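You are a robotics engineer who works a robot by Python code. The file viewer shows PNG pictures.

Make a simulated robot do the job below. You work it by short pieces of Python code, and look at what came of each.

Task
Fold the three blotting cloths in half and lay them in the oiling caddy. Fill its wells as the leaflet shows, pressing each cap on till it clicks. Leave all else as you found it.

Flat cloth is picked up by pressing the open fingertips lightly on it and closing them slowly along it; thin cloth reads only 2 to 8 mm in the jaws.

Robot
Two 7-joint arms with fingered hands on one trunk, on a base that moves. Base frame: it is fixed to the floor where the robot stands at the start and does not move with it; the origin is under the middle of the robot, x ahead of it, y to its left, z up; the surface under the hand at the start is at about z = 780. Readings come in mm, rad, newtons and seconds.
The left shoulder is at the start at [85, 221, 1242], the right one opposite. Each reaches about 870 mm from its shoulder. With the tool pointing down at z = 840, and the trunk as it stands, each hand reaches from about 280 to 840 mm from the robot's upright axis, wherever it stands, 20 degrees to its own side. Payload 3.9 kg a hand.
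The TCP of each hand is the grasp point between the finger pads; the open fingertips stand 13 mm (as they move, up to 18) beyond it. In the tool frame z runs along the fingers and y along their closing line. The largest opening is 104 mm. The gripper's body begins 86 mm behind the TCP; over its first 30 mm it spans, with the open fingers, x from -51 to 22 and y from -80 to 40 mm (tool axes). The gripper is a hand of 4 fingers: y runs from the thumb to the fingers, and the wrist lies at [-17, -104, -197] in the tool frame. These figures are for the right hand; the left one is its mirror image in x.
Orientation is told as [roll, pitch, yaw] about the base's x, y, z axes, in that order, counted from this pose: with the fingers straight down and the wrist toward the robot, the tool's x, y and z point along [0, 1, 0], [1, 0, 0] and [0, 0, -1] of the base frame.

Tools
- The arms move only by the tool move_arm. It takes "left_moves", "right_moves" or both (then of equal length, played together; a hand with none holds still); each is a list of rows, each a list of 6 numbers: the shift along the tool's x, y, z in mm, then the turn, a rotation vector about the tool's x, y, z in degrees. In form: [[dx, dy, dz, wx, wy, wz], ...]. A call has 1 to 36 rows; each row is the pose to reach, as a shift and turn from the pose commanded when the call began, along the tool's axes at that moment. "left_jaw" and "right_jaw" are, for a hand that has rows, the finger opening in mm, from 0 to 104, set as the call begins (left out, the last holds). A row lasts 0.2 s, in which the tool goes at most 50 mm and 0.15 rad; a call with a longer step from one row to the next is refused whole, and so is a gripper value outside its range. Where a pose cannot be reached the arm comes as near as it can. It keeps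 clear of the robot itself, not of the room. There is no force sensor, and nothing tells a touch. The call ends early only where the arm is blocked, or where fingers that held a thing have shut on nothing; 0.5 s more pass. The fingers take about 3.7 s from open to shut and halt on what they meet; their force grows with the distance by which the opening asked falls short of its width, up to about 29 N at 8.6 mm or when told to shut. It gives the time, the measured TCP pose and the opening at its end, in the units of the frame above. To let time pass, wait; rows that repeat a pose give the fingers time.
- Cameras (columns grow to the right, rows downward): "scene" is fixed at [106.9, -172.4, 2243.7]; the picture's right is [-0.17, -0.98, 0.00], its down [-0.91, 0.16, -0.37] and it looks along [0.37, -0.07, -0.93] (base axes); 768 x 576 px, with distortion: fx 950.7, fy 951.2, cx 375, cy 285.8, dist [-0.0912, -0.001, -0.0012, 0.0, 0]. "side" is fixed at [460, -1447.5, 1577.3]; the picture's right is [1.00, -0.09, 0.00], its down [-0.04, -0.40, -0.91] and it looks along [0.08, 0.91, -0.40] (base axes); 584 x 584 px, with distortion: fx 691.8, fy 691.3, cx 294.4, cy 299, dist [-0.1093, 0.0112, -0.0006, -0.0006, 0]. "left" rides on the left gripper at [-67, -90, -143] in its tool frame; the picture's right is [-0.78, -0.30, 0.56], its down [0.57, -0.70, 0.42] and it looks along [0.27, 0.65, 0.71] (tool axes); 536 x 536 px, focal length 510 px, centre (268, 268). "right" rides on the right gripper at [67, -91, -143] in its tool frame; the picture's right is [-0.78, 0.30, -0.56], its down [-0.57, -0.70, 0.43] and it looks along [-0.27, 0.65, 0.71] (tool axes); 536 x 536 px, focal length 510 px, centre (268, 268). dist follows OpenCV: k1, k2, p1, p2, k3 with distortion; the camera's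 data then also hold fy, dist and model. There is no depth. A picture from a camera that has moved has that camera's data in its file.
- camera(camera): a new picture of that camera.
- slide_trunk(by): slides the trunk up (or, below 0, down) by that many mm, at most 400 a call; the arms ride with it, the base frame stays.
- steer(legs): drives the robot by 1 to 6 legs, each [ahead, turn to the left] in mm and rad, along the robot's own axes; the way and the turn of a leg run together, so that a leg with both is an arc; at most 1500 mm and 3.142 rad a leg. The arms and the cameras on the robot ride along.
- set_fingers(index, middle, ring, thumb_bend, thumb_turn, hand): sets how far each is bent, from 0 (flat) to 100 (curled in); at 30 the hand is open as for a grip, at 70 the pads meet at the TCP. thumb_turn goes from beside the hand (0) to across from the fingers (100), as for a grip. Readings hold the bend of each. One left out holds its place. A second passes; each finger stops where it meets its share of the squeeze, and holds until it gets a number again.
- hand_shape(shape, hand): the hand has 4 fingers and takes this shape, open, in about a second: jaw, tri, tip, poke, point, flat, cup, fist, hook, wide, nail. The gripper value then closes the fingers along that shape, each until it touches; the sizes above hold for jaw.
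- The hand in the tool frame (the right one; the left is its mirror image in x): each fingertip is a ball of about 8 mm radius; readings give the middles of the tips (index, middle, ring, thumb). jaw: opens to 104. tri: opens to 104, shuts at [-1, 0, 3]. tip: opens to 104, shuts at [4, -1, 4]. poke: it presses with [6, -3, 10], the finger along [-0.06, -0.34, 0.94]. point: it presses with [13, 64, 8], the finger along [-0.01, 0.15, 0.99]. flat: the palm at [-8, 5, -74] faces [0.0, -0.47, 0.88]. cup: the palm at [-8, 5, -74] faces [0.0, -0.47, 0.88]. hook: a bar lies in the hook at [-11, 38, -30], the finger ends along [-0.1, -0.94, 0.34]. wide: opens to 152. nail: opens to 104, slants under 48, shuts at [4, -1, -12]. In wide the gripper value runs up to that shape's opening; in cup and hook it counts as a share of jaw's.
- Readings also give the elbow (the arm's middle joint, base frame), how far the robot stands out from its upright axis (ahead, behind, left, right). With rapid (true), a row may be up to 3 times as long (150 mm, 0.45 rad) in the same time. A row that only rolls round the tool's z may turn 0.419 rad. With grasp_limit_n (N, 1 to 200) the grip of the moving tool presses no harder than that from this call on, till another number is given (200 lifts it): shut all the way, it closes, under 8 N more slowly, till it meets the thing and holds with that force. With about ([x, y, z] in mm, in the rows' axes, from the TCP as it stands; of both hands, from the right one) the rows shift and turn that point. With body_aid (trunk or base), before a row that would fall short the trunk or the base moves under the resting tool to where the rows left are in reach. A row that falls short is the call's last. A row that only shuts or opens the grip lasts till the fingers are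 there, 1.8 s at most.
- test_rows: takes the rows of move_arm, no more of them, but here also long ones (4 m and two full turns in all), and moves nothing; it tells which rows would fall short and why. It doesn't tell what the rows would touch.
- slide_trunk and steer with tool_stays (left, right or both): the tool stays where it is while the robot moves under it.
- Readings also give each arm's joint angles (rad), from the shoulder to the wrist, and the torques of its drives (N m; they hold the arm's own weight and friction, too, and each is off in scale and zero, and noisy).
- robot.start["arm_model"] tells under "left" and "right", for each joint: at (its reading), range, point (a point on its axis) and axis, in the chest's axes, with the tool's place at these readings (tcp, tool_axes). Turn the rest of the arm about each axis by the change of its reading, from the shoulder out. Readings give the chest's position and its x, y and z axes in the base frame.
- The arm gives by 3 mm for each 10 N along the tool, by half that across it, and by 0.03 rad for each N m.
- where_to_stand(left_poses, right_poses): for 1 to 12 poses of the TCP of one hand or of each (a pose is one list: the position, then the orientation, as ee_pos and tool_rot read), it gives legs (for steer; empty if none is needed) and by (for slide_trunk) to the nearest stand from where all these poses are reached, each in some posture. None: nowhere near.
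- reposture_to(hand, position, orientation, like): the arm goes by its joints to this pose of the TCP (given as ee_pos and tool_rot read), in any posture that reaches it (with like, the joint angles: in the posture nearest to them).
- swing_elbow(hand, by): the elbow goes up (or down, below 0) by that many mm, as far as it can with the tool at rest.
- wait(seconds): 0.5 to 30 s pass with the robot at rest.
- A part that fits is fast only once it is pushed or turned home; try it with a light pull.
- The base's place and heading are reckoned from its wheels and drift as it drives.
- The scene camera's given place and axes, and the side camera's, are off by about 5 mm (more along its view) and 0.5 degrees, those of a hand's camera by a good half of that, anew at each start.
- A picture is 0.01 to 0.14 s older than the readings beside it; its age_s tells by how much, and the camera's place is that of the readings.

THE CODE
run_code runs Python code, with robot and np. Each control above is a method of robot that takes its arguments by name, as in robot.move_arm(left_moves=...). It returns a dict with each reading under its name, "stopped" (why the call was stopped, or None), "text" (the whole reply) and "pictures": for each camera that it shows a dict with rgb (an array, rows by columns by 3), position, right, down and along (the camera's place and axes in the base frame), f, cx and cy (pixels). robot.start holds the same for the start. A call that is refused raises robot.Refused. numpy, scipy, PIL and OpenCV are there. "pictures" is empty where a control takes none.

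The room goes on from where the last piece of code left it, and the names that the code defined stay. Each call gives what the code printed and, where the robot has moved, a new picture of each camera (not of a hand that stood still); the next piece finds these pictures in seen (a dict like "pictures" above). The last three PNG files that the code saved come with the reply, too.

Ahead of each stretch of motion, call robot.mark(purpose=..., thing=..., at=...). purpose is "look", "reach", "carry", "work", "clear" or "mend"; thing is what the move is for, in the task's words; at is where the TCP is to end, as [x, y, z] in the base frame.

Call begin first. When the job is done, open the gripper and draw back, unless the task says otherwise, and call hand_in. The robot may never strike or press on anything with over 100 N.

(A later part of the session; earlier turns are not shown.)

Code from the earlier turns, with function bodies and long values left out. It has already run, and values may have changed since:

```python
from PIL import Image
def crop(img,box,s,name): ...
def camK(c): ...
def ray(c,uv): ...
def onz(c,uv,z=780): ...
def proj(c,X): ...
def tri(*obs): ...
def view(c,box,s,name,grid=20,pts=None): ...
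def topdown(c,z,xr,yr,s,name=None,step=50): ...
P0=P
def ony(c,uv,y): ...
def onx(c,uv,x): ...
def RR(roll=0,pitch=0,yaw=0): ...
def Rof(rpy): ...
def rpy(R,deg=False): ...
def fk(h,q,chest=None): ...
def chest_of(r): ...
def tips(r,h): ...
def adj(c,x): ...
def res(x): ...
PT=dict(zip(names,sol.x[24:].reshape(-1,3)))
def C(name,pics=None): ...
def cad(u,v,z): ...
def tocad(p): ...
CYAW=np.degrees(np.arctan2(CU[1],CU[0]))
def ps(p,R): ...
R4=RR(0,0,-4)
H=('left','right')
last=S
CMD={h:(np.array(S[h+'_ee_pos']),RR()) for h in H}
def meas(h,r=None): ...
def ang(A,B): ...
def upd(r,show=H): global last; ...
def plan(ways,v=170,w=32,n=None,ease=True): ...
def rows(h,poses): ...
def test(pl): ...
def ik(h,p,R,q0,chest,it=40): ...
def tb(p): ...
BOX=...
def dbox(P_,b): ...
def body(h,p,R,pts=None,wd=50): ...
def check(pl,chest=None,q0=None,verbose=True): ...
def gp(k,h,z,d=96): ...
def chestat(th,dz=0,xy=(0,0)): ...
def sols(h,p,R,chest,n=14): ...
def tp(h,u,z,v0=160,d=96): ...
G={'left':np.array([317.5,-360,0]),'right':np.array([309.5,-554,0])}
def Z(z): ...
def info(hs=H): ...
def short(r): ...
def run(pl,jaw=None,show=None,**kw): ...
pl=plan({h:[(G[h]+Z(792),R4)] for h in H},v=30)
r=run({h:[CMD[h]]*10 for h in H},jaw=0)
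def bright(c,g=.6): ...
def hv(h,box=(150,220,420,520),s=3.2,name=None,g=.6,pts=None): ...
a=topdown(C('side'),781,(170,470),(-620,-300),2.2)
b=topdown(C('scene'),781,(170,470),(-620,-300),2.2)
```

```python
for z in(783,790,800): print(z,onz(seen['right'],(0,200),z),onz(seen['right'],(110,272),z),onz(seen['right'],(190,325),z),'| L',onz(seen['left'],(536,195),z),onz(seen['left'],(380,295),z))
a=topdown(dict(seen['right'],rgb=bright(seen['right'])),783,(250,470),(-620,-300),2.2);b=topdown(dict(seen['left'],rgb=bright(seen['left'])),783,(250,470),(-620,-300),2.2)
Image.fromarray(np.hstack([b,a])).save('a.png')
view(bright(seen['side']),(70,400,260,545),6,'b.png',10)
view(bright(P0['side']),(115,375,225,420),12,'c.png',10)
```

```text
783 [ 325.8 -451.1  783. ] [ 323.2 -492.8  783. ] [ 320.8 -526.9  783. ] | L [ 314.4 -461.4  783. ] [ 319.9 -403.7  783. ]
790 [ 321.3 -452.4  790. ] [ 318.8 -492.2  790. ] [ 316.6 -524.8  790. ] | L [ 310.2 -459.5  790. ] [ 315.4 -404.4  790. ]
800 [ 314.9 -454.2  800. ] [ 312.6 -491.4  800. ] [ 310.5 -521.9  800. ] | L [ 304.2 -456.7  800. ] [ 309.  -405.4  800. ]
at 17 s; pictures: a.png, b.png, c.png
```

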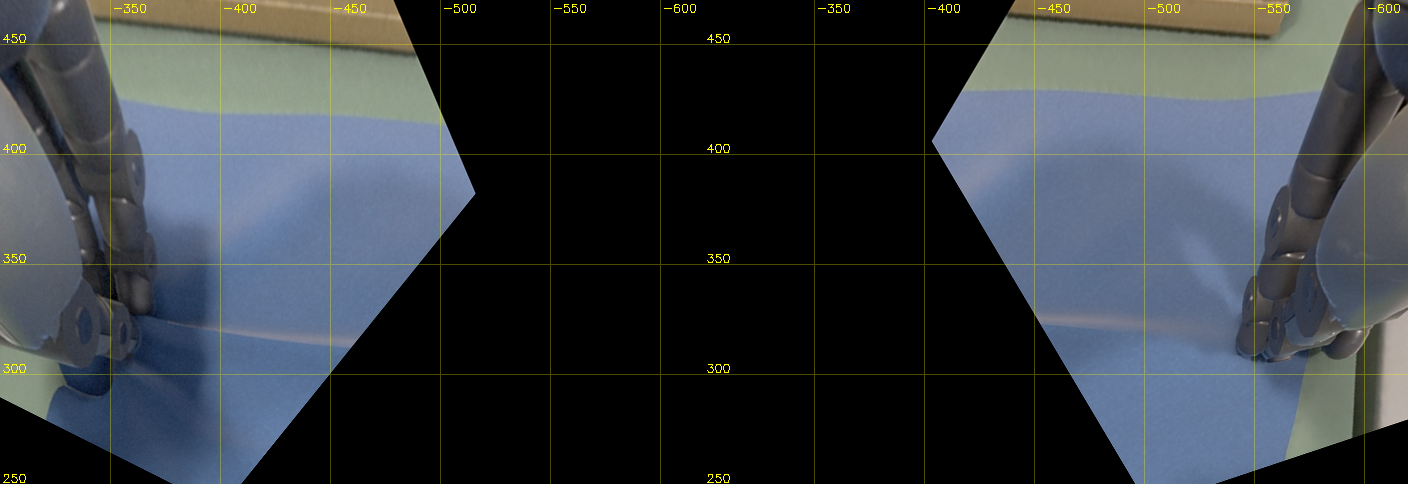

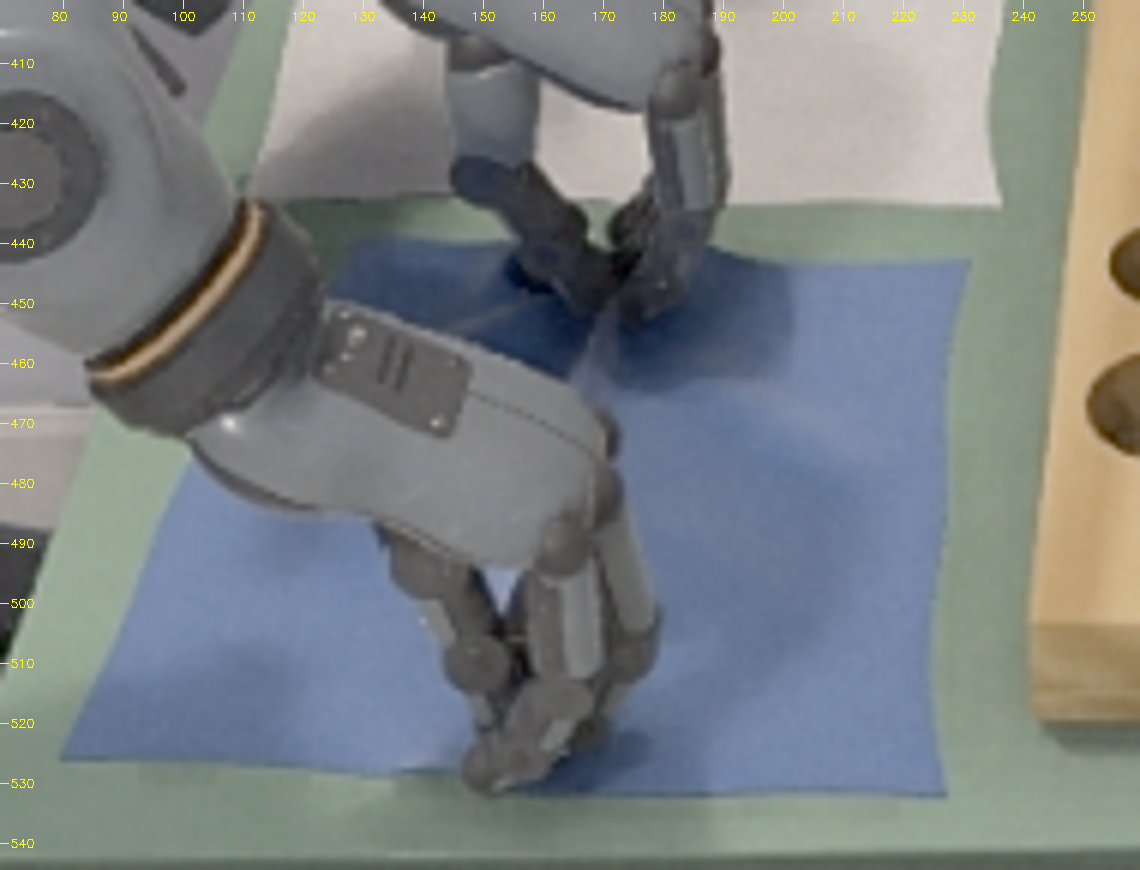

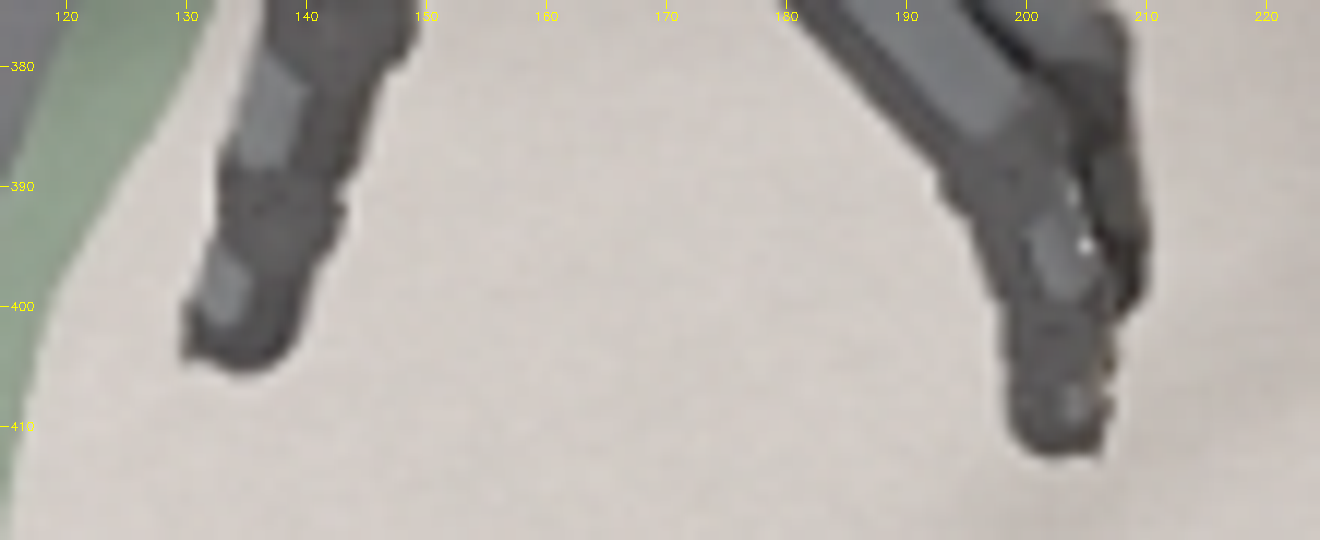

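```python
robot.mark(purpose='mend',thing='blue blotting cloth (pinch again with the right hand)',at=[312,-547,796])
G['right']=np.array([312,-547.,0])
pl={'right':[(meas('right')[0]+Z(4),R4)]+[(G['right']+Z(805),R4)]*12+[(G['right']+Z(z),R4) for z in(802,799,797,795.8)]}
test(pl)
r=run(pl,jaw=84);info(['right'])
```

```text
test 17 every row is in reach
right fingertips at the last pose, as now bent (base frame): [[311.0, -540.0, 790.0], [321.0, -559.0, 787.0], [309.0, -576.0, 793.0], [315.0, -552.0, 792.0]]
t=22.2 right [ 312.5 -547.2  796.6] [-0.2 -0.6 -4.2] w 84.0 err [ 0.5 -0.2  0.8] 0.63 elb [-100.2, -503.9, 1157.9]
right [[11.1, 50.0, 5.0], [-10.5, 49.2, 4.1], [-33.9, 50.4, 0.1], [-0.3, -50.4, 2.9]] [37.0, 39.0, 38.0, 38.0, 98.0] tq [6.16, 8.53, 6.32, 0.78, -0.25, 0.03, 0.11]
at 22 s; pictures: scene, right, side
```

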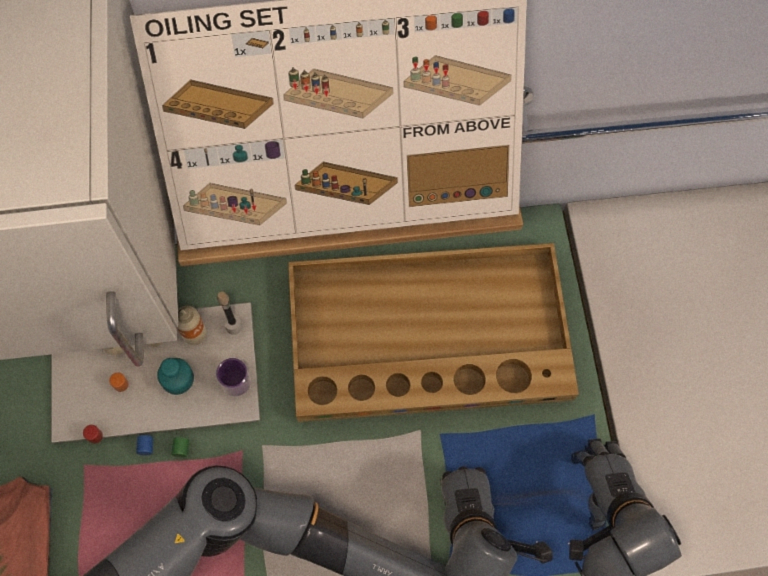

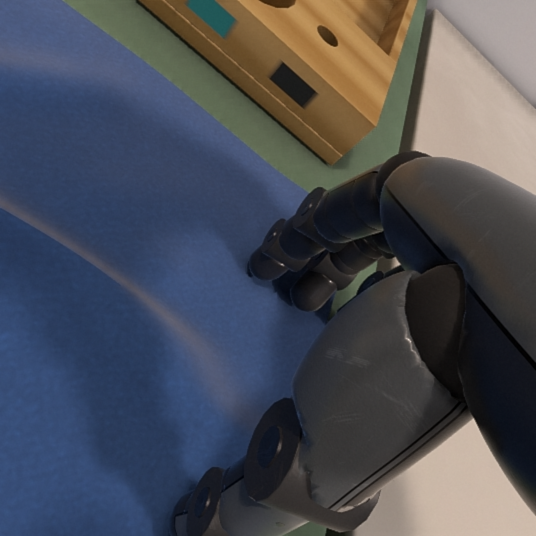

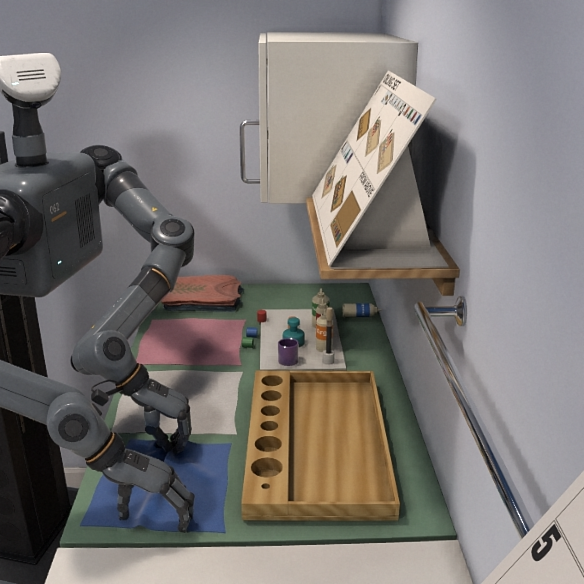

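```python
r=run({'right':[CMD['right']]*4},jaw=44,grasp_limit_n=7);info(['right'])
hv('right',(100,200,420,536),3)
```

```text
t=24.1 right [ 313.1 -547.   797. ] [-0.2 -0.4 -4.1] w 40.9 err [1.1 0.  1.2] 0.47 elb [-99.1, -505.0, 1159.9]
right [[9.6, 23.3, 4.8], [-11.0, 34.2, 4.4], [-32.4, 25.7, 0.2], [-0.1, -25.6, 3.5]] [58.0, 50.0, 56.0, 56.0, 100.0] tq [5.85, 9.24, 5.7, 0.9, -0.03, -0.12, 0.08]
at 24 s; pictures: scene, right, side, right.png
```

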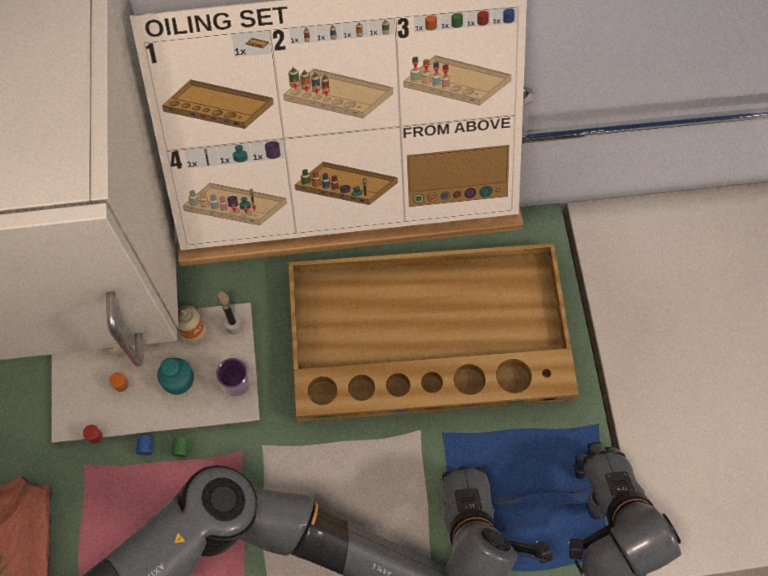

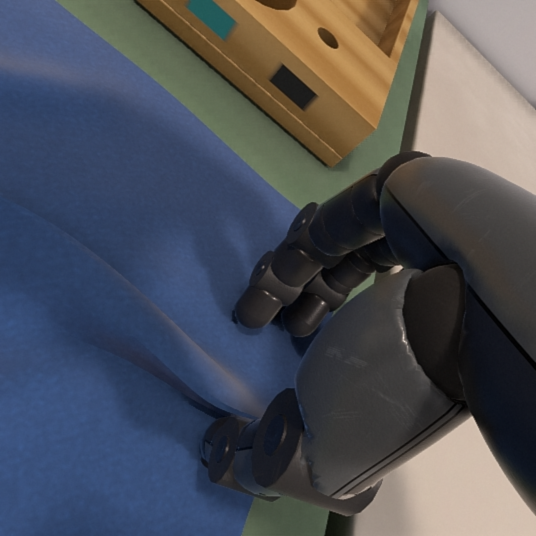

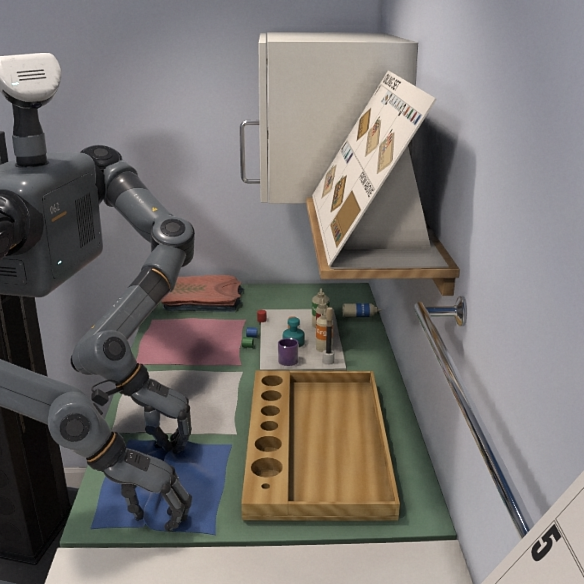

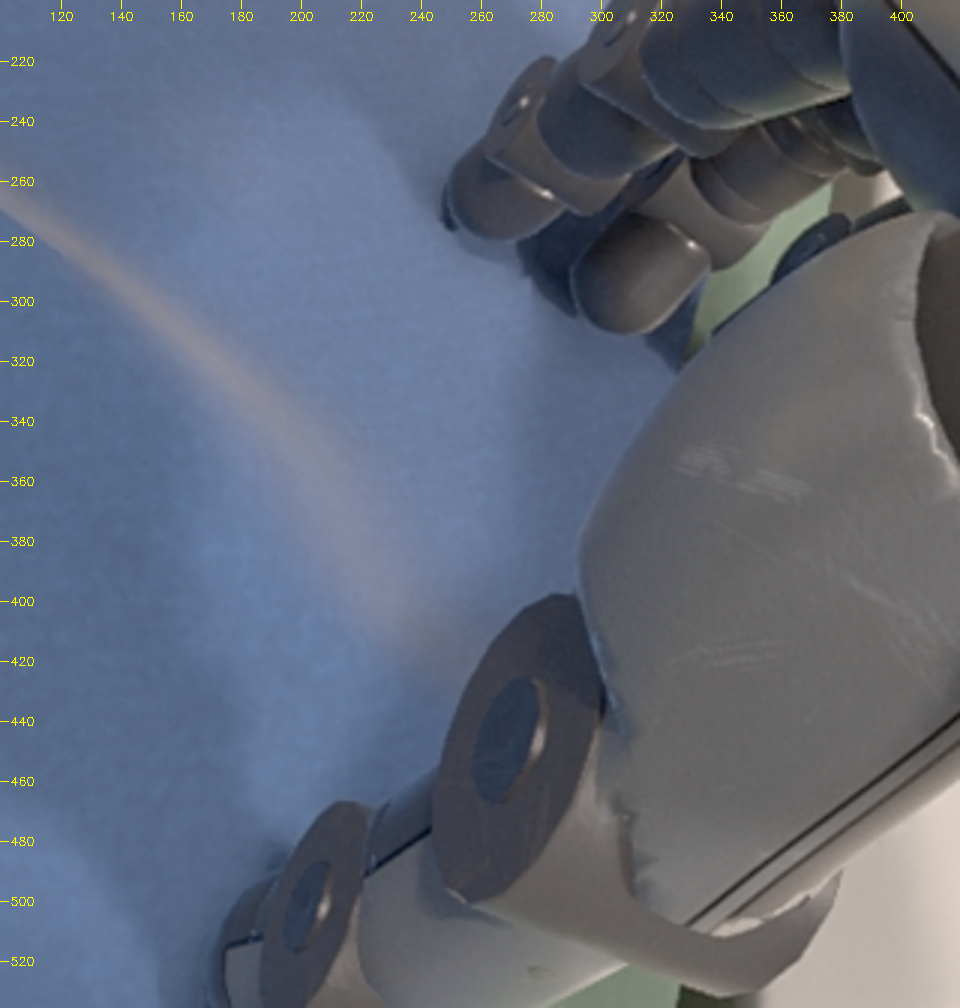

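```python
r=run({'right':[(G['right']+Z(796.6),R4)]*3},jaw=0,grasp_limit_n=200);info()
```

```text
t=25.4 right [ 312.8 -546.7  796.3] [ 0.  -0.2 -4.1] w 11.2 err [ 0.8  0.3 -0.3] 0.24 elb [-98.2, -505.0, 1160.1]
left [[-8.3, 11.9, 3.1], [11.1, 3.0, 4.8], [30.2, 1.9, 0.8], [-2.5, -3.2, -0.4]] [69.0, 71.0, 71.0, 70.0, 100.0] tq [10.4, -2.18, 5.57, 2.01, -0.76, -0.11, -0.14]
right [[8.6, 11.1, 3.5], [-11.3, 12.8, 2.1], [-30.2, 11.8, -0.4], [0.7, -0.2, -2.3]] [68.0, 67.0, 68.0, 68.0, 100.0] tq [6.05, 9.47, 6.54, 0.23, -0.41, -0.09, 0.08]
at 26 s; pictures: scene, right, side
```

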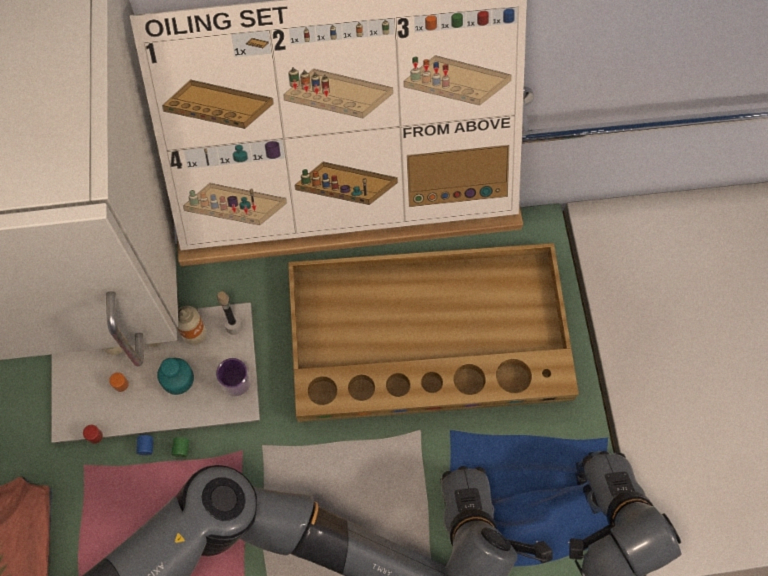

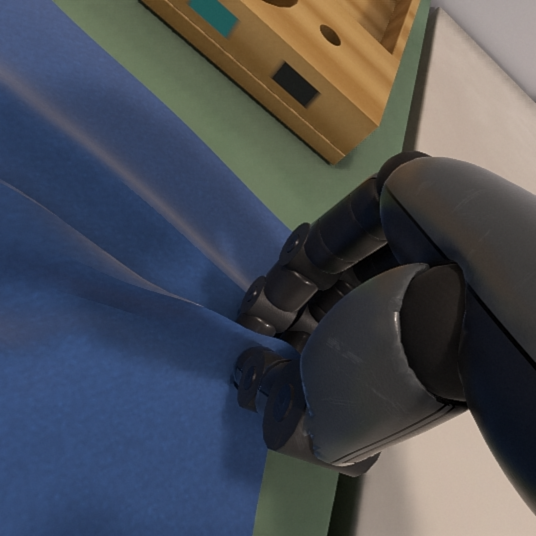

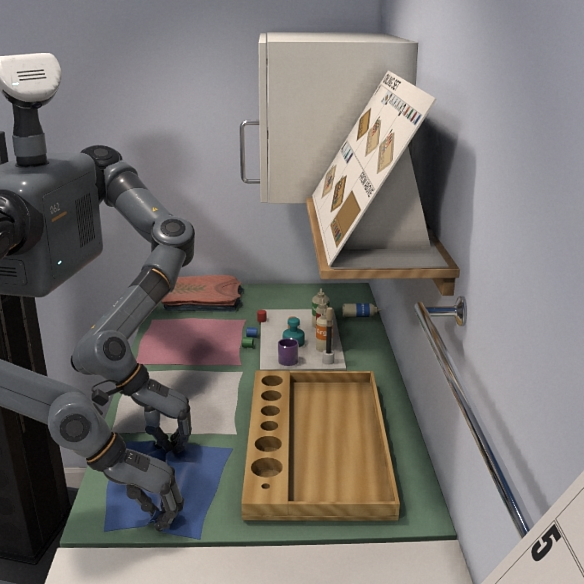

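```python
print(onz(C('side'),(104,530),781),onz(C('side'),(202,538),781),onz(C('side'),(232,447),781))
robot.mark(purpose='work',thing='blue blotting cloth (lift by its middle line to fold it)',at=[330,-545,925])
pl=plan({'left':[(G['left']+Z(860),R4),(G['left']+[16,0,940],R4)],'right':[(G['right']+Z(852),R4),(G['right']+[16,0,922],R4)]},v=90)
check(pl);test(pl)
r=run(pl);info()
```

```text
[ 232.5 -564.1  781. ] [ 393.1 -592.6  781. ] [ 443.6 -348.7  781. ]
left N 11 ikerr 0.2 q [1.45, -0.09, -1.41, 1.52, 0.8, -1.81, 2.06] elb [ 358.3   -8.6 1139.3] {}
right N 11 ikerr 0.2 q [-0.84, 1.69, 0.47, 2.13, 1.36, -0.56, 0.3] elb [-105.2 -498.8 1235.2] {}
arm-arm (9, 1)
test 11 every row is in reach
left fingertips at the last pose, as now bent (base frame): [[345.0, -369.0, 936.0], [337.0, -350.0, 934.0], [337.0, -331.0, 938.0], [330.0, -362.0, 939.0]]
right fingertips at the last pose, as now bent (base frame): [[340.0, -540.0, 917.0], [339.0, -559.0, 918.0], [335.0, -578.0, 920.0], [326.0, -546.0, 922.0]]
t=28.2 left [ 333.5 -360.9  938.8] [ 0.3  0.2 -4.2] w 0.3 err [ 0.  -0.9 -1.2] 0.41 elb [355.8, -21.9, 1231.9]
t=28.2 right [ 327.5 -547.3  919.3] [ 0.1  0.  -4. ] w 3.4 err [-0.5 -0.3 -2.7] 0.12 elb [-106.1, -500.0, 1231.9]
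left [[-8.3, 11.9, 3.1], [11.1, 3.0, 4.8], [30.5, 1.6, 0.7], [-2.5, -3.5, 0.7]] [68.0, 71.0, 71.0, 71.0, 100.0] tq [12.61, 5.11, 7.29, -0.87, -1.24, -0.48, -0.11]
right [[7.7, 11.5, 4.9], [-11.5, 10.1, 3.8], [-30.1, 3.1, 0.2], [0.2, 0.4, -1.0]] [66.0, 69.0, 71.0, 71.0, 100.0] tq [8.27, 5.87, 9.84, -0.68, -0.72, 0.51, 0.13]
at 28 s; pictures: scene, right, left, side
```

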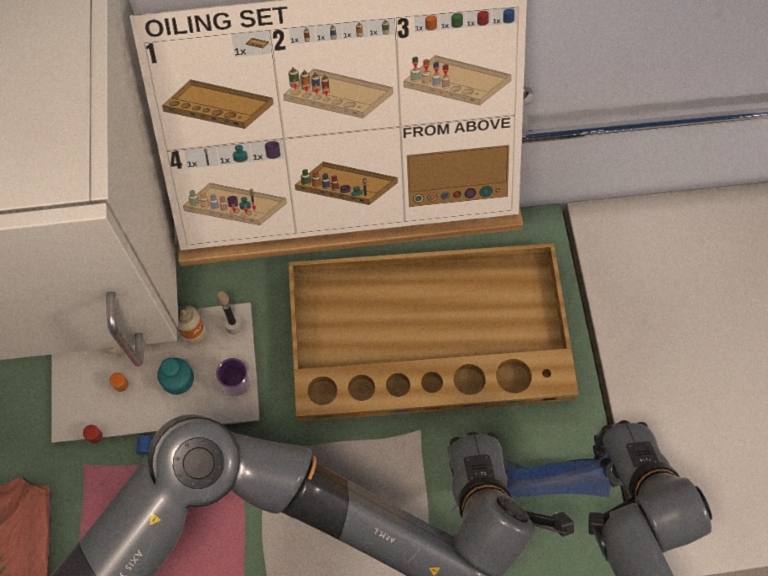

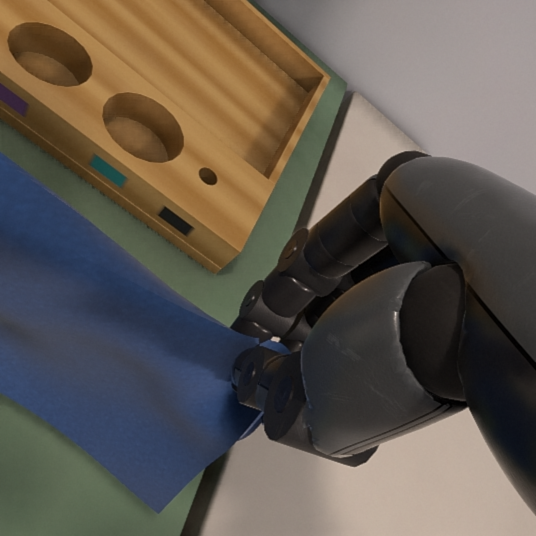

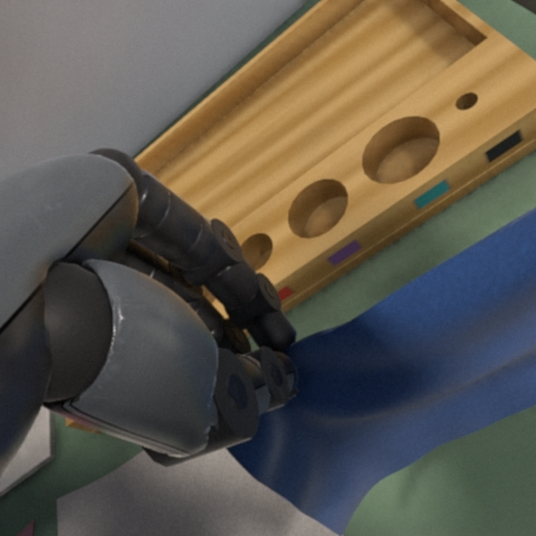

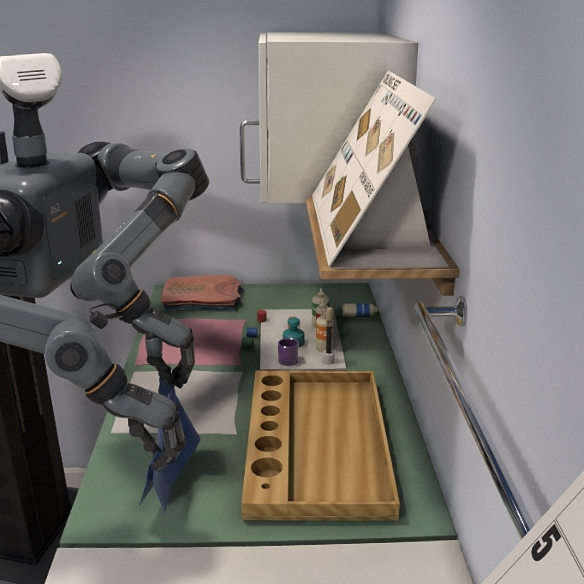

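```python
P3=dict(seen);r3=dict(last)
view(bright(seen['side']),(110,340,230,530),6,'a.png',10,np.vstack([proj(C('side'),tips(last,h)) for h in H]))
view(bright(seen['scene']),(430,410,650,530),5,'b.png',10)
print('R',[onz(seen['right'],u,816.5) for u in[(50,54),(143,127),(207.5,176)]],'\nL',[onz(seen['left'],u,816.5) for u in[(318,208.5),(401,150),(466,101)]])
print(PT['w_purple'],PT['w_teal'],PT['w_brush'])
print(tri((C('side'),(139,504)),(seen['right'],(159,513))))
print(last['left_joint angles'],last['right_joint angles'])
```

```text
R [array([ 506.5, -395.1,  816.5]), array([ 500.3, -464.4,  816.5]), array([ 496.9, -516.5,  816.5])] 
L [array([ 496.9, -392.8,  816.5]), array([ 488.6, -461. ,  816.5]), array([ 484.9, -510.9,  816.5])]
[ 510.1 -391.7  816.5] [ 503.8 -461.2  816.6] [ 499.1 -513.   816.8]
(array([ 292.4, -561.4,  829.7]), [1.7, 1.7])
[1.805, -0.026, -1.6, 1.566, 1.164, -1.562, 2.231] [-0.826, 1.684, 0.452, 2.128, 1.347, -0.562, 0.302]
at 28 s; pictures: a.png, b.png
```

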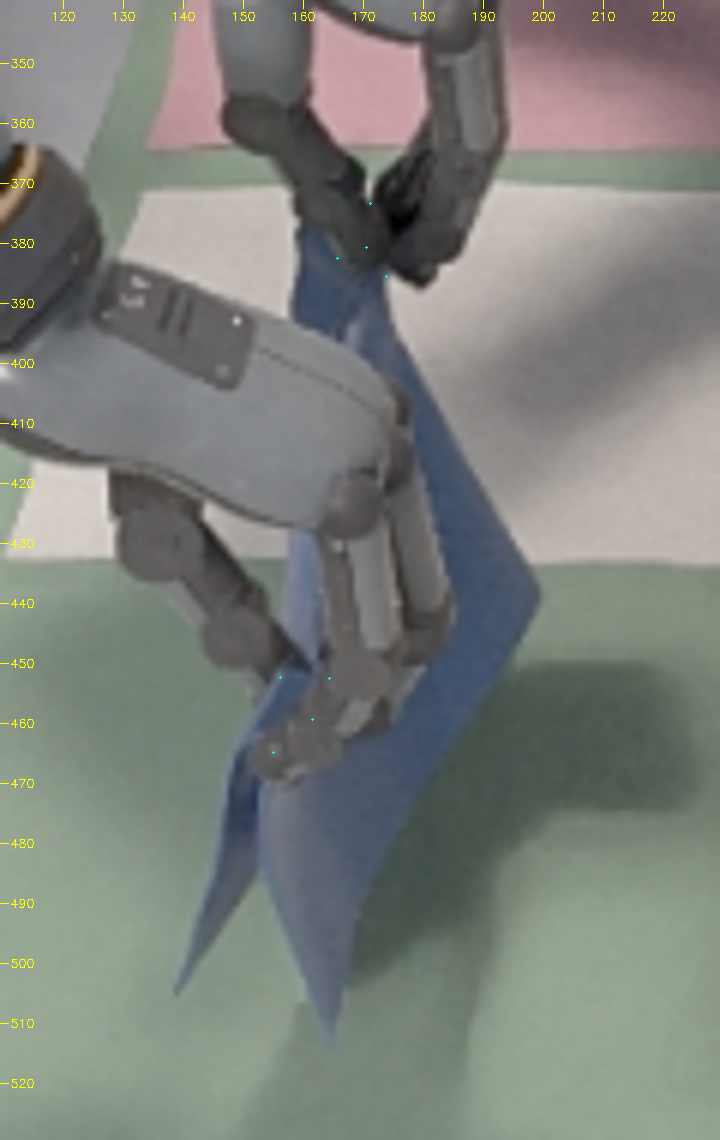

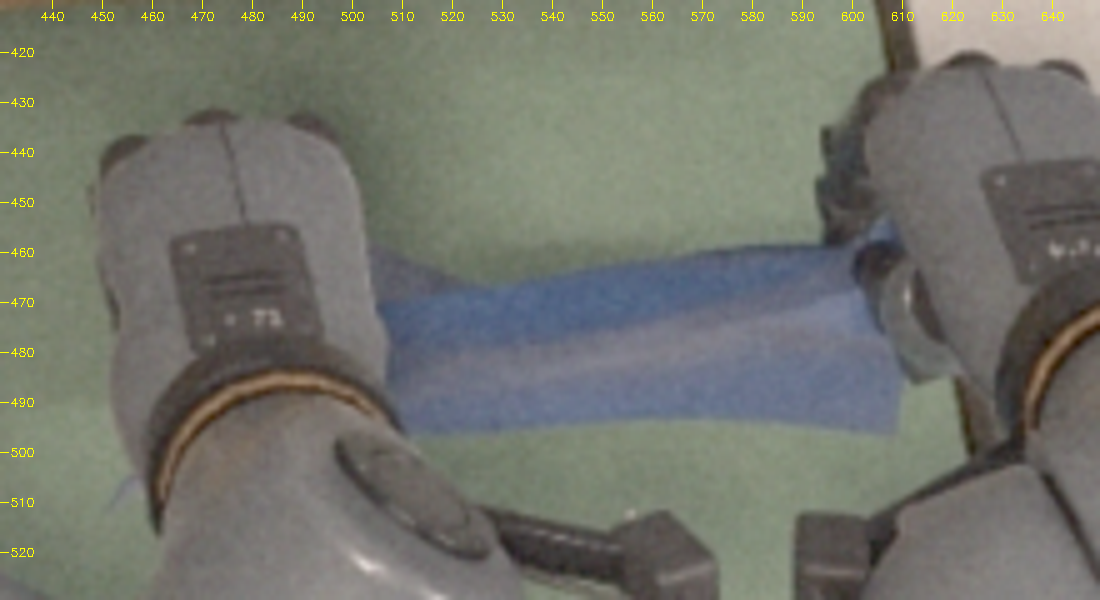

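```python
OFF={'left':np.array([-11,-2,0.]),'right':np.array([-2,-4,0.])}
def tp(h,u,z,v0=175,d=92.8): return cad(u,v0+(-d if h=='left' else d),z)+OFF[h]
RT=RR(0,-35,CYAW)
pl=plan({'left':[(tp('left',20,958,230),RR(0,-18,CYAW)),(tp('left',165,945),RT)],'right':[(tp('right',20,940,230),RR(0,-18,CYAW)),(tp('right',165,927),RT)]},v=130)
check(pl);test(pl)
def swivel_scan(h,p,R,q0=None,chest=None):
    chest=chest or chest_of(last);q=ik(h,p,R,q0 if q0 is not None else last[h+'_joint angles'],chest,80)[0];out=[]
    for sg in(1,-1):
        qq=q.copy();prev=None
        for i in range(7):
            pp,T,pts,axs=fk(h,qq,chest);B=body(h,p,R,pts)
            out.append((sg*i,pts[3].round(),np.round(qq,1).tolist(),{k:int((dbox(B[:,:3],b)-B[:,3]).min()) for k,b in BOX.items() if (dbox(B[:,:3],b)-B[:,3]).min()<60}))
            J=np.vstack([np.cross(axs,pp-pts).T/300,axs.T]);nv=np.linalg.svd(J)[2][-1]
            nv=nv*(sg*np.sign(nv[2]) if prev is None else np.sign(nv@prev));prev=nv
            qq=ik(h,p,R,qq+.35*nv,chest)[0]
    for o in sorted(out,key=lambda a:a[0]): print(*o)
swivel_scan('left',*pl['left'][-1])
```

```text
left N 16 ikerr 0.2 q [1.75, 0.45, -2.12, 1.64, 0.44, -1.33, 2.37] elb [ 426.5  103.3 1250.2] {'cabinet': (17, 15), 'handle': (-19, 15)}
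right N 16 ikerr 183.2 q [-1.15, 2.57, 0.62, 1.48, -0.66, -0.58, 3.0] elb [ 115.1 -457.  1315.9] {}
arm-arm (12, 0)
test 16 every row is in reach
left fingertips at the last pose, as now bent (base frame): [[654.0, -225.0, 948.0], [649.0, -206.0, 941.0], [647.0, -186.0, 943.0], [641.0, -218.0, 941.0]]
right fingertips at the last pose, as now bent (base frame): [[647.0, -396.0, 926.0], [643.0, -415.0, 928.0], [634.0, -433.0, 926.0], [634.0, -402.0, 925.0]]
-6 [ 352.    7. 1328.] [2.2, 0.1, -2.6, 1.7, 0.8, -1.0, 2.8] {'handle': 57}
-5 [ 352.    7. 1328.] [2.2, 0.1, -2.6, 1.7, 0.8, -1.0, 2.8] {'handle': 57}
-4 [ 352.    7. 1328.] [2.2, 0.1, -2.6, 1.7, 0.8, -1.0, 2.8] {'handle': 57}
-3 [ 352.    7. 1328.] [2.2, 0.1, -2.6, 1.7, 0.8, -1.0, 2.8] {'handle': 57}
-2 [ 374.   29. 1318.] [2.1, 0.2, -2.5, 1.7, 0.7, -1.1, 2.7] {'cabinet': 57, 'handle': 34}
-1 [ 405.   68. 1290.] [1.9, 0.3, -2.3, 1.7, 0.6, -1.2, 2.5] {'cabinet': 31, 'handle': -1}
0 [ 426.  101. 1253.] [1.8, 0.4, -2.1, 1.6, 0.5, -1.3, 2.4] {'cabinet': 18, 'handle': -19}
0 [ 426.  101. 1253.] [1.8, 0.4, -2.1, 1.6, 0.5, -1.3, 2.4] {'cabinet': 18, 'handle': -19}
1 [ 436.  128. 1209.] [1.6, 0.5, -1.9, 1.6, 0.3, -1.4, 2.2] {'cabinet': 15, 'handle': -3}
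2 [ 436.  148. 1162.] [1.4, 0.5, -1.8, 1.6, 0.2, -1.4, 2.1] {'cabinet': 30, 'handle': 34}
3 [ 426.  160. 1115.] [1.2, 0.5, -1.6, 1.6, 0.0, -1.4, 1.9] {'cabinet': 52}
4 [ 408.  164. 1069.] [1.1, 0.5, -1.4, 1.5, -0.1, -1.4, 1.7] {}
5 [ 383.  159. 1026.] [0.9, 0.4, -1.2, 1.5, -0.3, -1.4, 1.6] {}
6 [351. 146. 990.] [0.8, 0.2, -1.0, 1.5, -0.5, -1.3, 1.4] {}
at 29 s; pictures: scene, side
```

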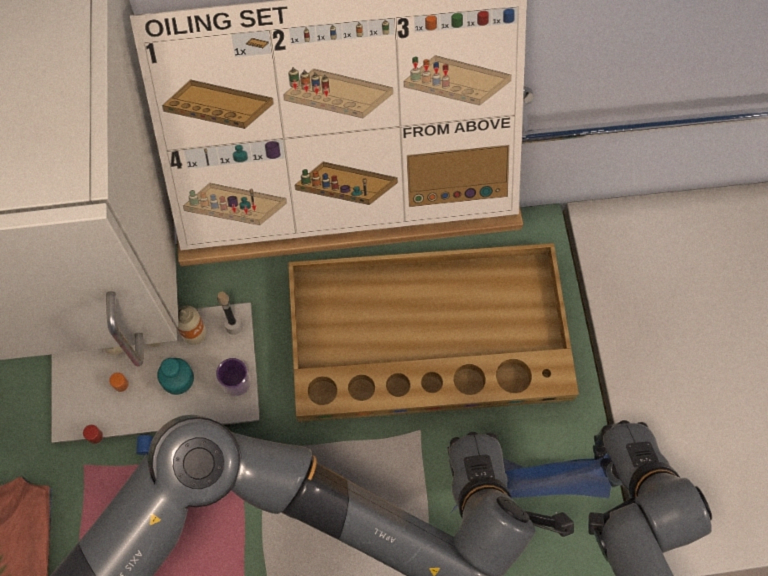

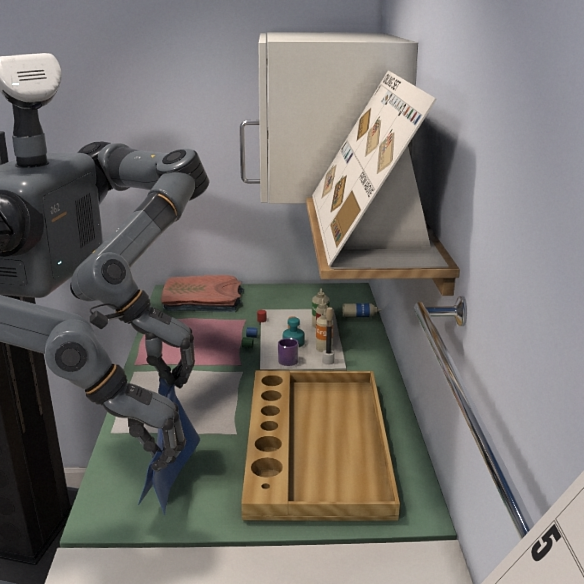

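```python
robot.mark(purpose='carry',thing='blue blotting cloth, into the oiling caddy',at=[float(a) for a in tp('right',135,806)])
r=upd(robot.swing_elbow(hand='left',by=-140));print(r['left_joint angles'],short(r),[l for l in r['text'].split('\n') if 'elbow' in l])
pl=plan({'left':[(tp('left',20,958,230),RR(0,-18,CYAW)),(tp('left',165,945),RT)],'right':[(tp('right',20,940,230),RR(0,-18,CYAW)),(tp('right',165,927),RT)]},v=130)
check(pl);test(pl)
```

```text
t=30.3 left [ 333.1 -361.   939. ] [-0.1  0.2 -4.1] w 0.3 err [-0.4 -1.  -1. ] 0.24 elb [341.0, -6.0, 1091.0]
t=30.3 right [ 327.3 -547.4  919.2] [ 0.1  0.  -4. ] w 3.4 err [-0.7 -0.4 -2.8] 0.12 elb [-106.1, -500.0, 1231.9]
[1.265, -0.154, -1.309, 1.484, 0.564, -1.902, 1.925] [] ['left_elbow: [341.0, -6.0, 1091.0]', 'right_elbow: [-106.1, -500.0, 1231.9]']
left N 16 ikerr 0.1 q [1.23, 0.51, -1.56, 1.56, 0.02, -1.45, 1.9] elb [ 426.4  159.8 1116. ] {'cabinet': (52, 13)}
right N 16 ikerr 183.7 q [-1.15, 2.57, 0.62, 1.48, -0.66, -0.58, 3.0] elb [ 114.7 -457.  1315.9] {}
arm-arm (12, 0)
test 16 every row is in reach
left fingertips at the last pose, as now bent (base frame): [[654.0, -225.0, 948.0], [649.0, -206.0, 941.0], [647.0, -186.0, 943.0], [641.0, -218.0, 941.0]]
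right fingertips at the last pose, as now bent (base frame): [[647.0, -396.0, 926.0], [643.0, -415.0, 928.0], [634.0, -433.0, 926.0], [634.0, -402.0, 925.0]]
at 31 s; pictures: scene, side
```

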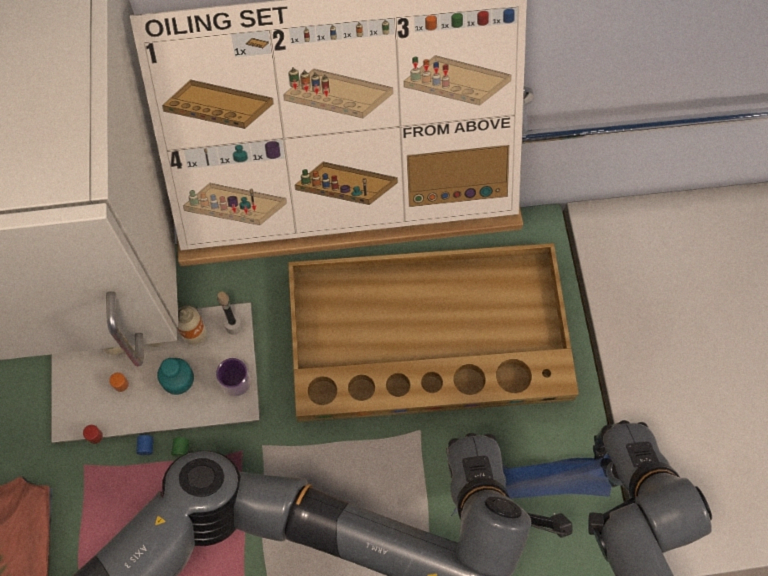

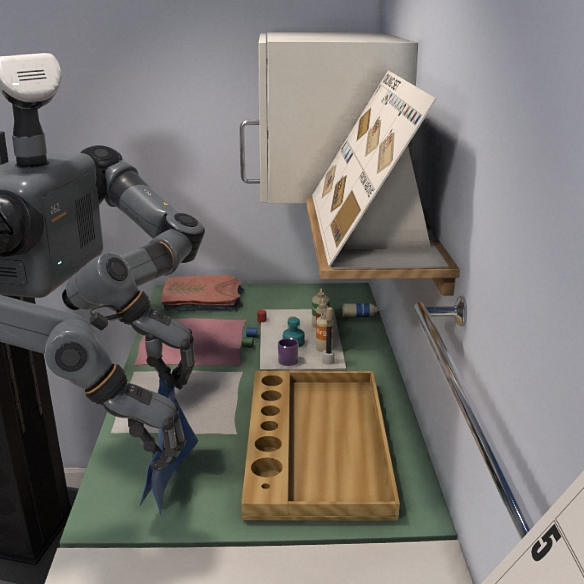

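```python
def split(pl,i): return {h:v[:i] for h,v in pl.items()},{h:v[i:] for h,v in pl.items()}
a,b=split(pl,9)
r=run(a);print(r['left_joint angles'],r['right_joint angles'])
if r['left_elbow'][2]<1150:
    r=run(b);print(r['left_joint angles'],r['right_joint angles']);info()
```

```text
t=33.2 left [ 500.7 -254.6  955.8] [  0.1 -18.7  -5.5] w 0.3 err [ 0.7 -0.2 -2.2] 0.17 elb [430.1, 107.0, 1186.9]
t=33.2 right [ 491.8 -441.1  937. ] [ -0.1 -18.4  -5.6] w 3.1 err [ 0.2  0.  -3. ] 0.48 elb [65.0, -482.0, 1308.0]
[1.506, 0.415, -1.644, 1.843, 0.553, -1.658, 2.072] [-1.155, 2.375, 0.546, 1.798, -0.572, -0.243, 2.681]
at 33 s; pictures: scene, right, left, side
```

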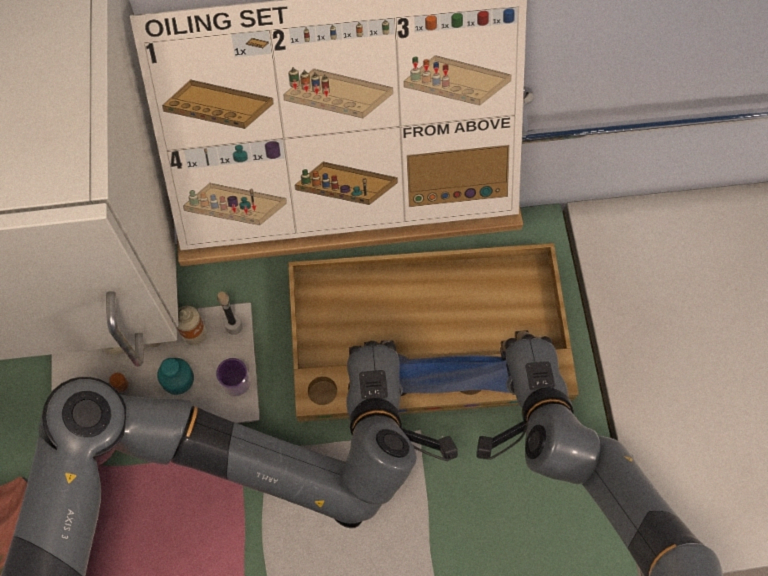

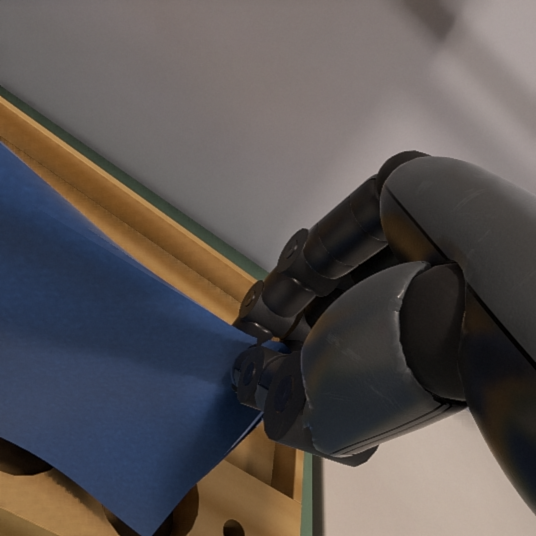

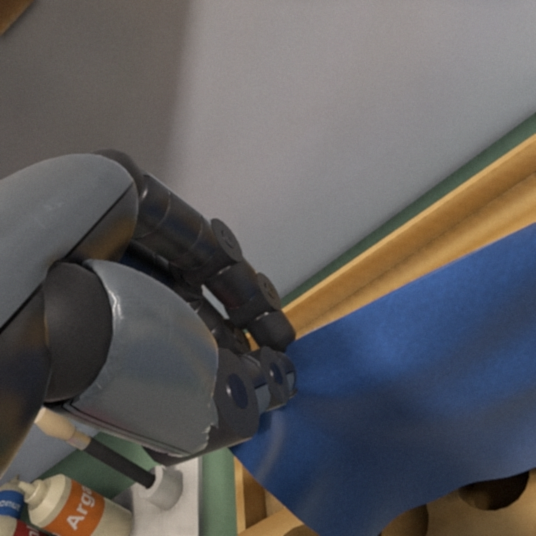

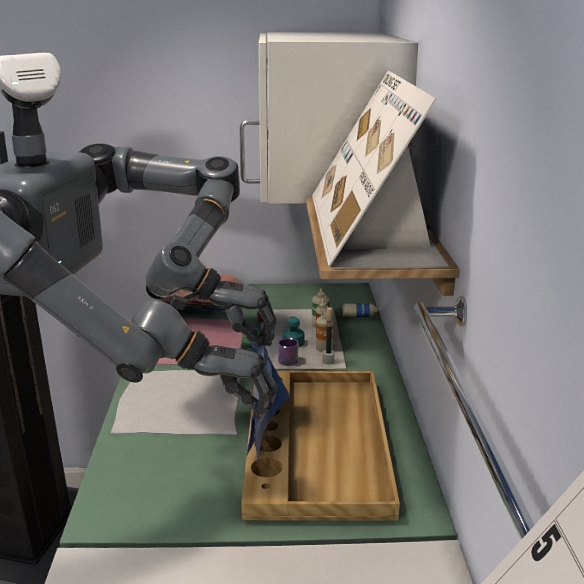

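```python
def swivel_scan(h,p,R,q0=None,chest=None,n=9,st=.35):
    chest=chest or chest_of(last);q=ik(h,p,R,q0 if q0 is not None else last[h+'_joint angles'],chest,80)[0];out=[]
    for sg in(1,-1):
        qq=q.copy();prev=None
        for i in range(n):
            pp,T,pts,axs=fk(h,qq,chest);B=body(h,p,R,pts)
            if i or sg>0: out.append((sg*i,pts[3].round(),np.round(qq,1).tolist(),round(np.linalg.norm(pp-p),1),{k:int((dbox(B[:,:3],b)-B[:,3]).min()) for k,b in BOX.items() if (dbox(B[:,:3],b)-B[:,3]).min()<60}))
            J=np.vstack([np.cross(axs,pp-pts).T/300,axs.T]);nv=np.linalg.svd(J)[2][-1]
            nv=nv*(sg*np.sign(nv[2]) if prev is None else np.sign(nv@prev));prev=nv
            qq=ik(h,p,R,qq+st*nv,chest)[0]
    for o in sorted(out,key=lambda a:a[0]): print(*o)
swivel_scan('right',*CMD['right'],n=16);print()
swivel_scan('left',*CMD['left'],n=6)
```

```text
-15 [  79. -468. 1328.] [-1.0, 2.5, 0.4, 1.8, -0.8, -0.2, 3.0] 0.0 {}
-14 [  79. -468. 1328.] [-1.0, 2.5, 0.4, 1.8, -0.8, -0.2, 3.0] 0.0 {}
-13 [  79. -468. 1328.] [-1.0, 2.5, 0.4, 1.8, -0.8, -0.2, 3.0] 0.0 {}
-12 [  79. -468. 1328.] [-1.0, 2.5, 0.4, 1.8, -0.8, -0.2, 3.0] 0.0 {}
-11 [  79. -468. 1328.] [-1.0, 2.5, 0.4, 1.8, -0.8, -0.2, 3.0] 0.0 {}
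-10 [  79. -468. 1328.] [-1.0, 2.5, 0.4, 1.8, -0.8, -0.2, 3.0] 0.0 {}
-9 [  79. -468. 1328.] [-1.0, 2.5, 0.4, 1.8, -0.8, -0.2, 3.0] 0.0 {}
-8 [  79. -468. 1328.] [-1.0, 2.5, 0.4, 1.8, -0.8, -0.2, 3.0] 0.0 {}
-7 [  79. -468. 1328.] [-1.0, 2.5, 0.4, 1.8, -0.8, -0.2, 3.0] 0.0 {}
-6 [  79. -468. 1328.] [-1.0, 2.5, 0.4, 1.8, -0.8, -0.2, 3.0] 0.0 {}
-5 [  79. -468. 1328.] [-1.0, 2.5, 0.4, 1.8, -0.8, -0.2, 3.0] 0.0 {}
-4 [  79. -468. 1328.] [-1.0, 2.5, 0.4, 1.8, -0.8, -0.2, 3.0] 0.0 {}
-3 [  79. -468. 1328.] [-1.0, 2.5, 0.4, 1.8, -0.8, -0.2, 3.0] 0.0 {}
-2 [  79. -468. 1328.] [-1.0, 2.5, 0.4, 1.8, -0.8, -0.2, 3.0] 0.0 {}
-1 [  76. -471. 1324.] [-1.0, 2.4, 0.4, 1.8, -0.8, -0.2, 2.9] 0.1 {}
0 [  63. -483. 1308.] [-1.2, 2.4, 0.5, 1.8, -0.6, -0.2, 2.7] 0.1 {}
1 [  63. -483. 1308.] [-1.2, 2.4, 0.5, 1.8, -0.6, -0.2, 2.7] 0.1 {}
2 [  63. -483. 1308.] [-1.2, 2.4, 0.5, 1.8, -0.6, -0.2, 2.7] 0.1 {}
3 [  63. -483. 1308.] [-1.2, 2.4, 0.5, 1.8, -0.6, -0.2, 2.7] 0.1 {}
4 [  63. -483. 1308.] [-1.2, 2.4, 0.5, 1.8, -0.6, -0.2, 2.7] 0.1 {}
5 [  63. -483. 1308.] [-1.2, 2.4, 0.5, 1.8, -0.6, -0.2, 2.7] 0.1 {}
6 [  63. -483. 1308.] [-1.2, 2.4, 0.5, 1.8, -0.6, -0.2, 2.7] 0.1 {}
7 [  63. -483. 1308.] [-1.2, 2.4, 0.5, 1.8, -0.6, -0.2, 2.7] 0.1 {}
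8 [  63. -483. 1308.] [-1.2, 2.4, 0.5, 1.8, -0.6, -0.2, 2.7] 0.1 {}
9 [  63. -483. 1308.] [-1.2, 2.4, 0.5, 1.8, -0.6, -0.2, 2.7] 0.1 {}
10 [  63. -483. 1308.] [-1.2, 2.4, 0.5, 1.8, -0.6, -0.2, 2.7] 0.1 {}
11 [  63. -483. 1308.] [-1.2, 2.4, 0.5, 1.8, -0.6, -0.2, 2.7] 0.1 {}
12 [  63. -483. 1308.] [-1.2, 2.4, 0.5, 1.8, -0.6, -0.2, 2.7] 0.1 {}
13 [  63. -483. 1308.] [-1.2, 2.4, 0.5, 1.8, -0.6, -0.2, 2.7] 0.1 {}
14 [  63. -483. 1308.] [-1.2, 2.4, 0.5, 1.8, -0.6, -0.2, 2.7] 0.1 {}
15 [  63. -483. 1308.] [-1.2, 2.4, 0.5, 1.8, -0.6, -0.2, 2.7] 0.1 {}

-5 [ 278.  -15. 1389.] [2.5, 0.1, -2.3, 1.9, 1.2, -0.9, 2.7] 0.1 {}
-4 [ 330.   15. 1371.] [2.3, 0.2, -2.2, 1.9, 1.1, -1.1, 2.6] 0.2 {}
-3 [ 374.   44. 1338.] [2.1, 0.3, -2.1, 1.9, 1.0, -1.3, 2.5] 0.2 {'handle': 44}
-2 [ 406.   71. 1294.] [1.9, 0.4, -1.9, 1.9, 0.9, -1.4, 2.3] 0.2 {'cabinet': 58, 'handle': 16}
-1 [ 425.   92. 1242.] [1.7, 0.4, -1.8, 1.9, 0.7, -1.6, 2.2] 0.1 {'cabinet': 40, 'handle': 6}
0 [ 431.  107. 1187.] [1.5, 0.4, -1.6, 1.8, 0.6, -1.7, 2.1] 0.0 {'cabinet': 34, 'handle': 10}
1 [ 424.  116. 1132.] [1.3, 0.4, -1.5, 1.8, 0.4, -1.7, 1.9] 0.1 {'cabinet': 46, 'handle': 48}
2 [ 407.  119. 1081.] [1.1, 0.3, -1.4, 1.8, 0.2, -1.8, 1.8] 0.1 {}
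3 [ 379.  115. 1035.] [1.0, 0.2, -1.2, 1.7, 0.0, -1.8, 1.6] 0.1 {}
4 [344. 105. 997.] [0.8, 0.1, -1.1, 1.7, -0.2, -1.8, 1.4] 0.1 {}
5 [303.  90. 968.] [0.7, -0.0, -1.0, 1.6, -0.4, -1.7, 1.3] 0.1 {}
at 33 s; pictures: none, as the robot has not moved
```

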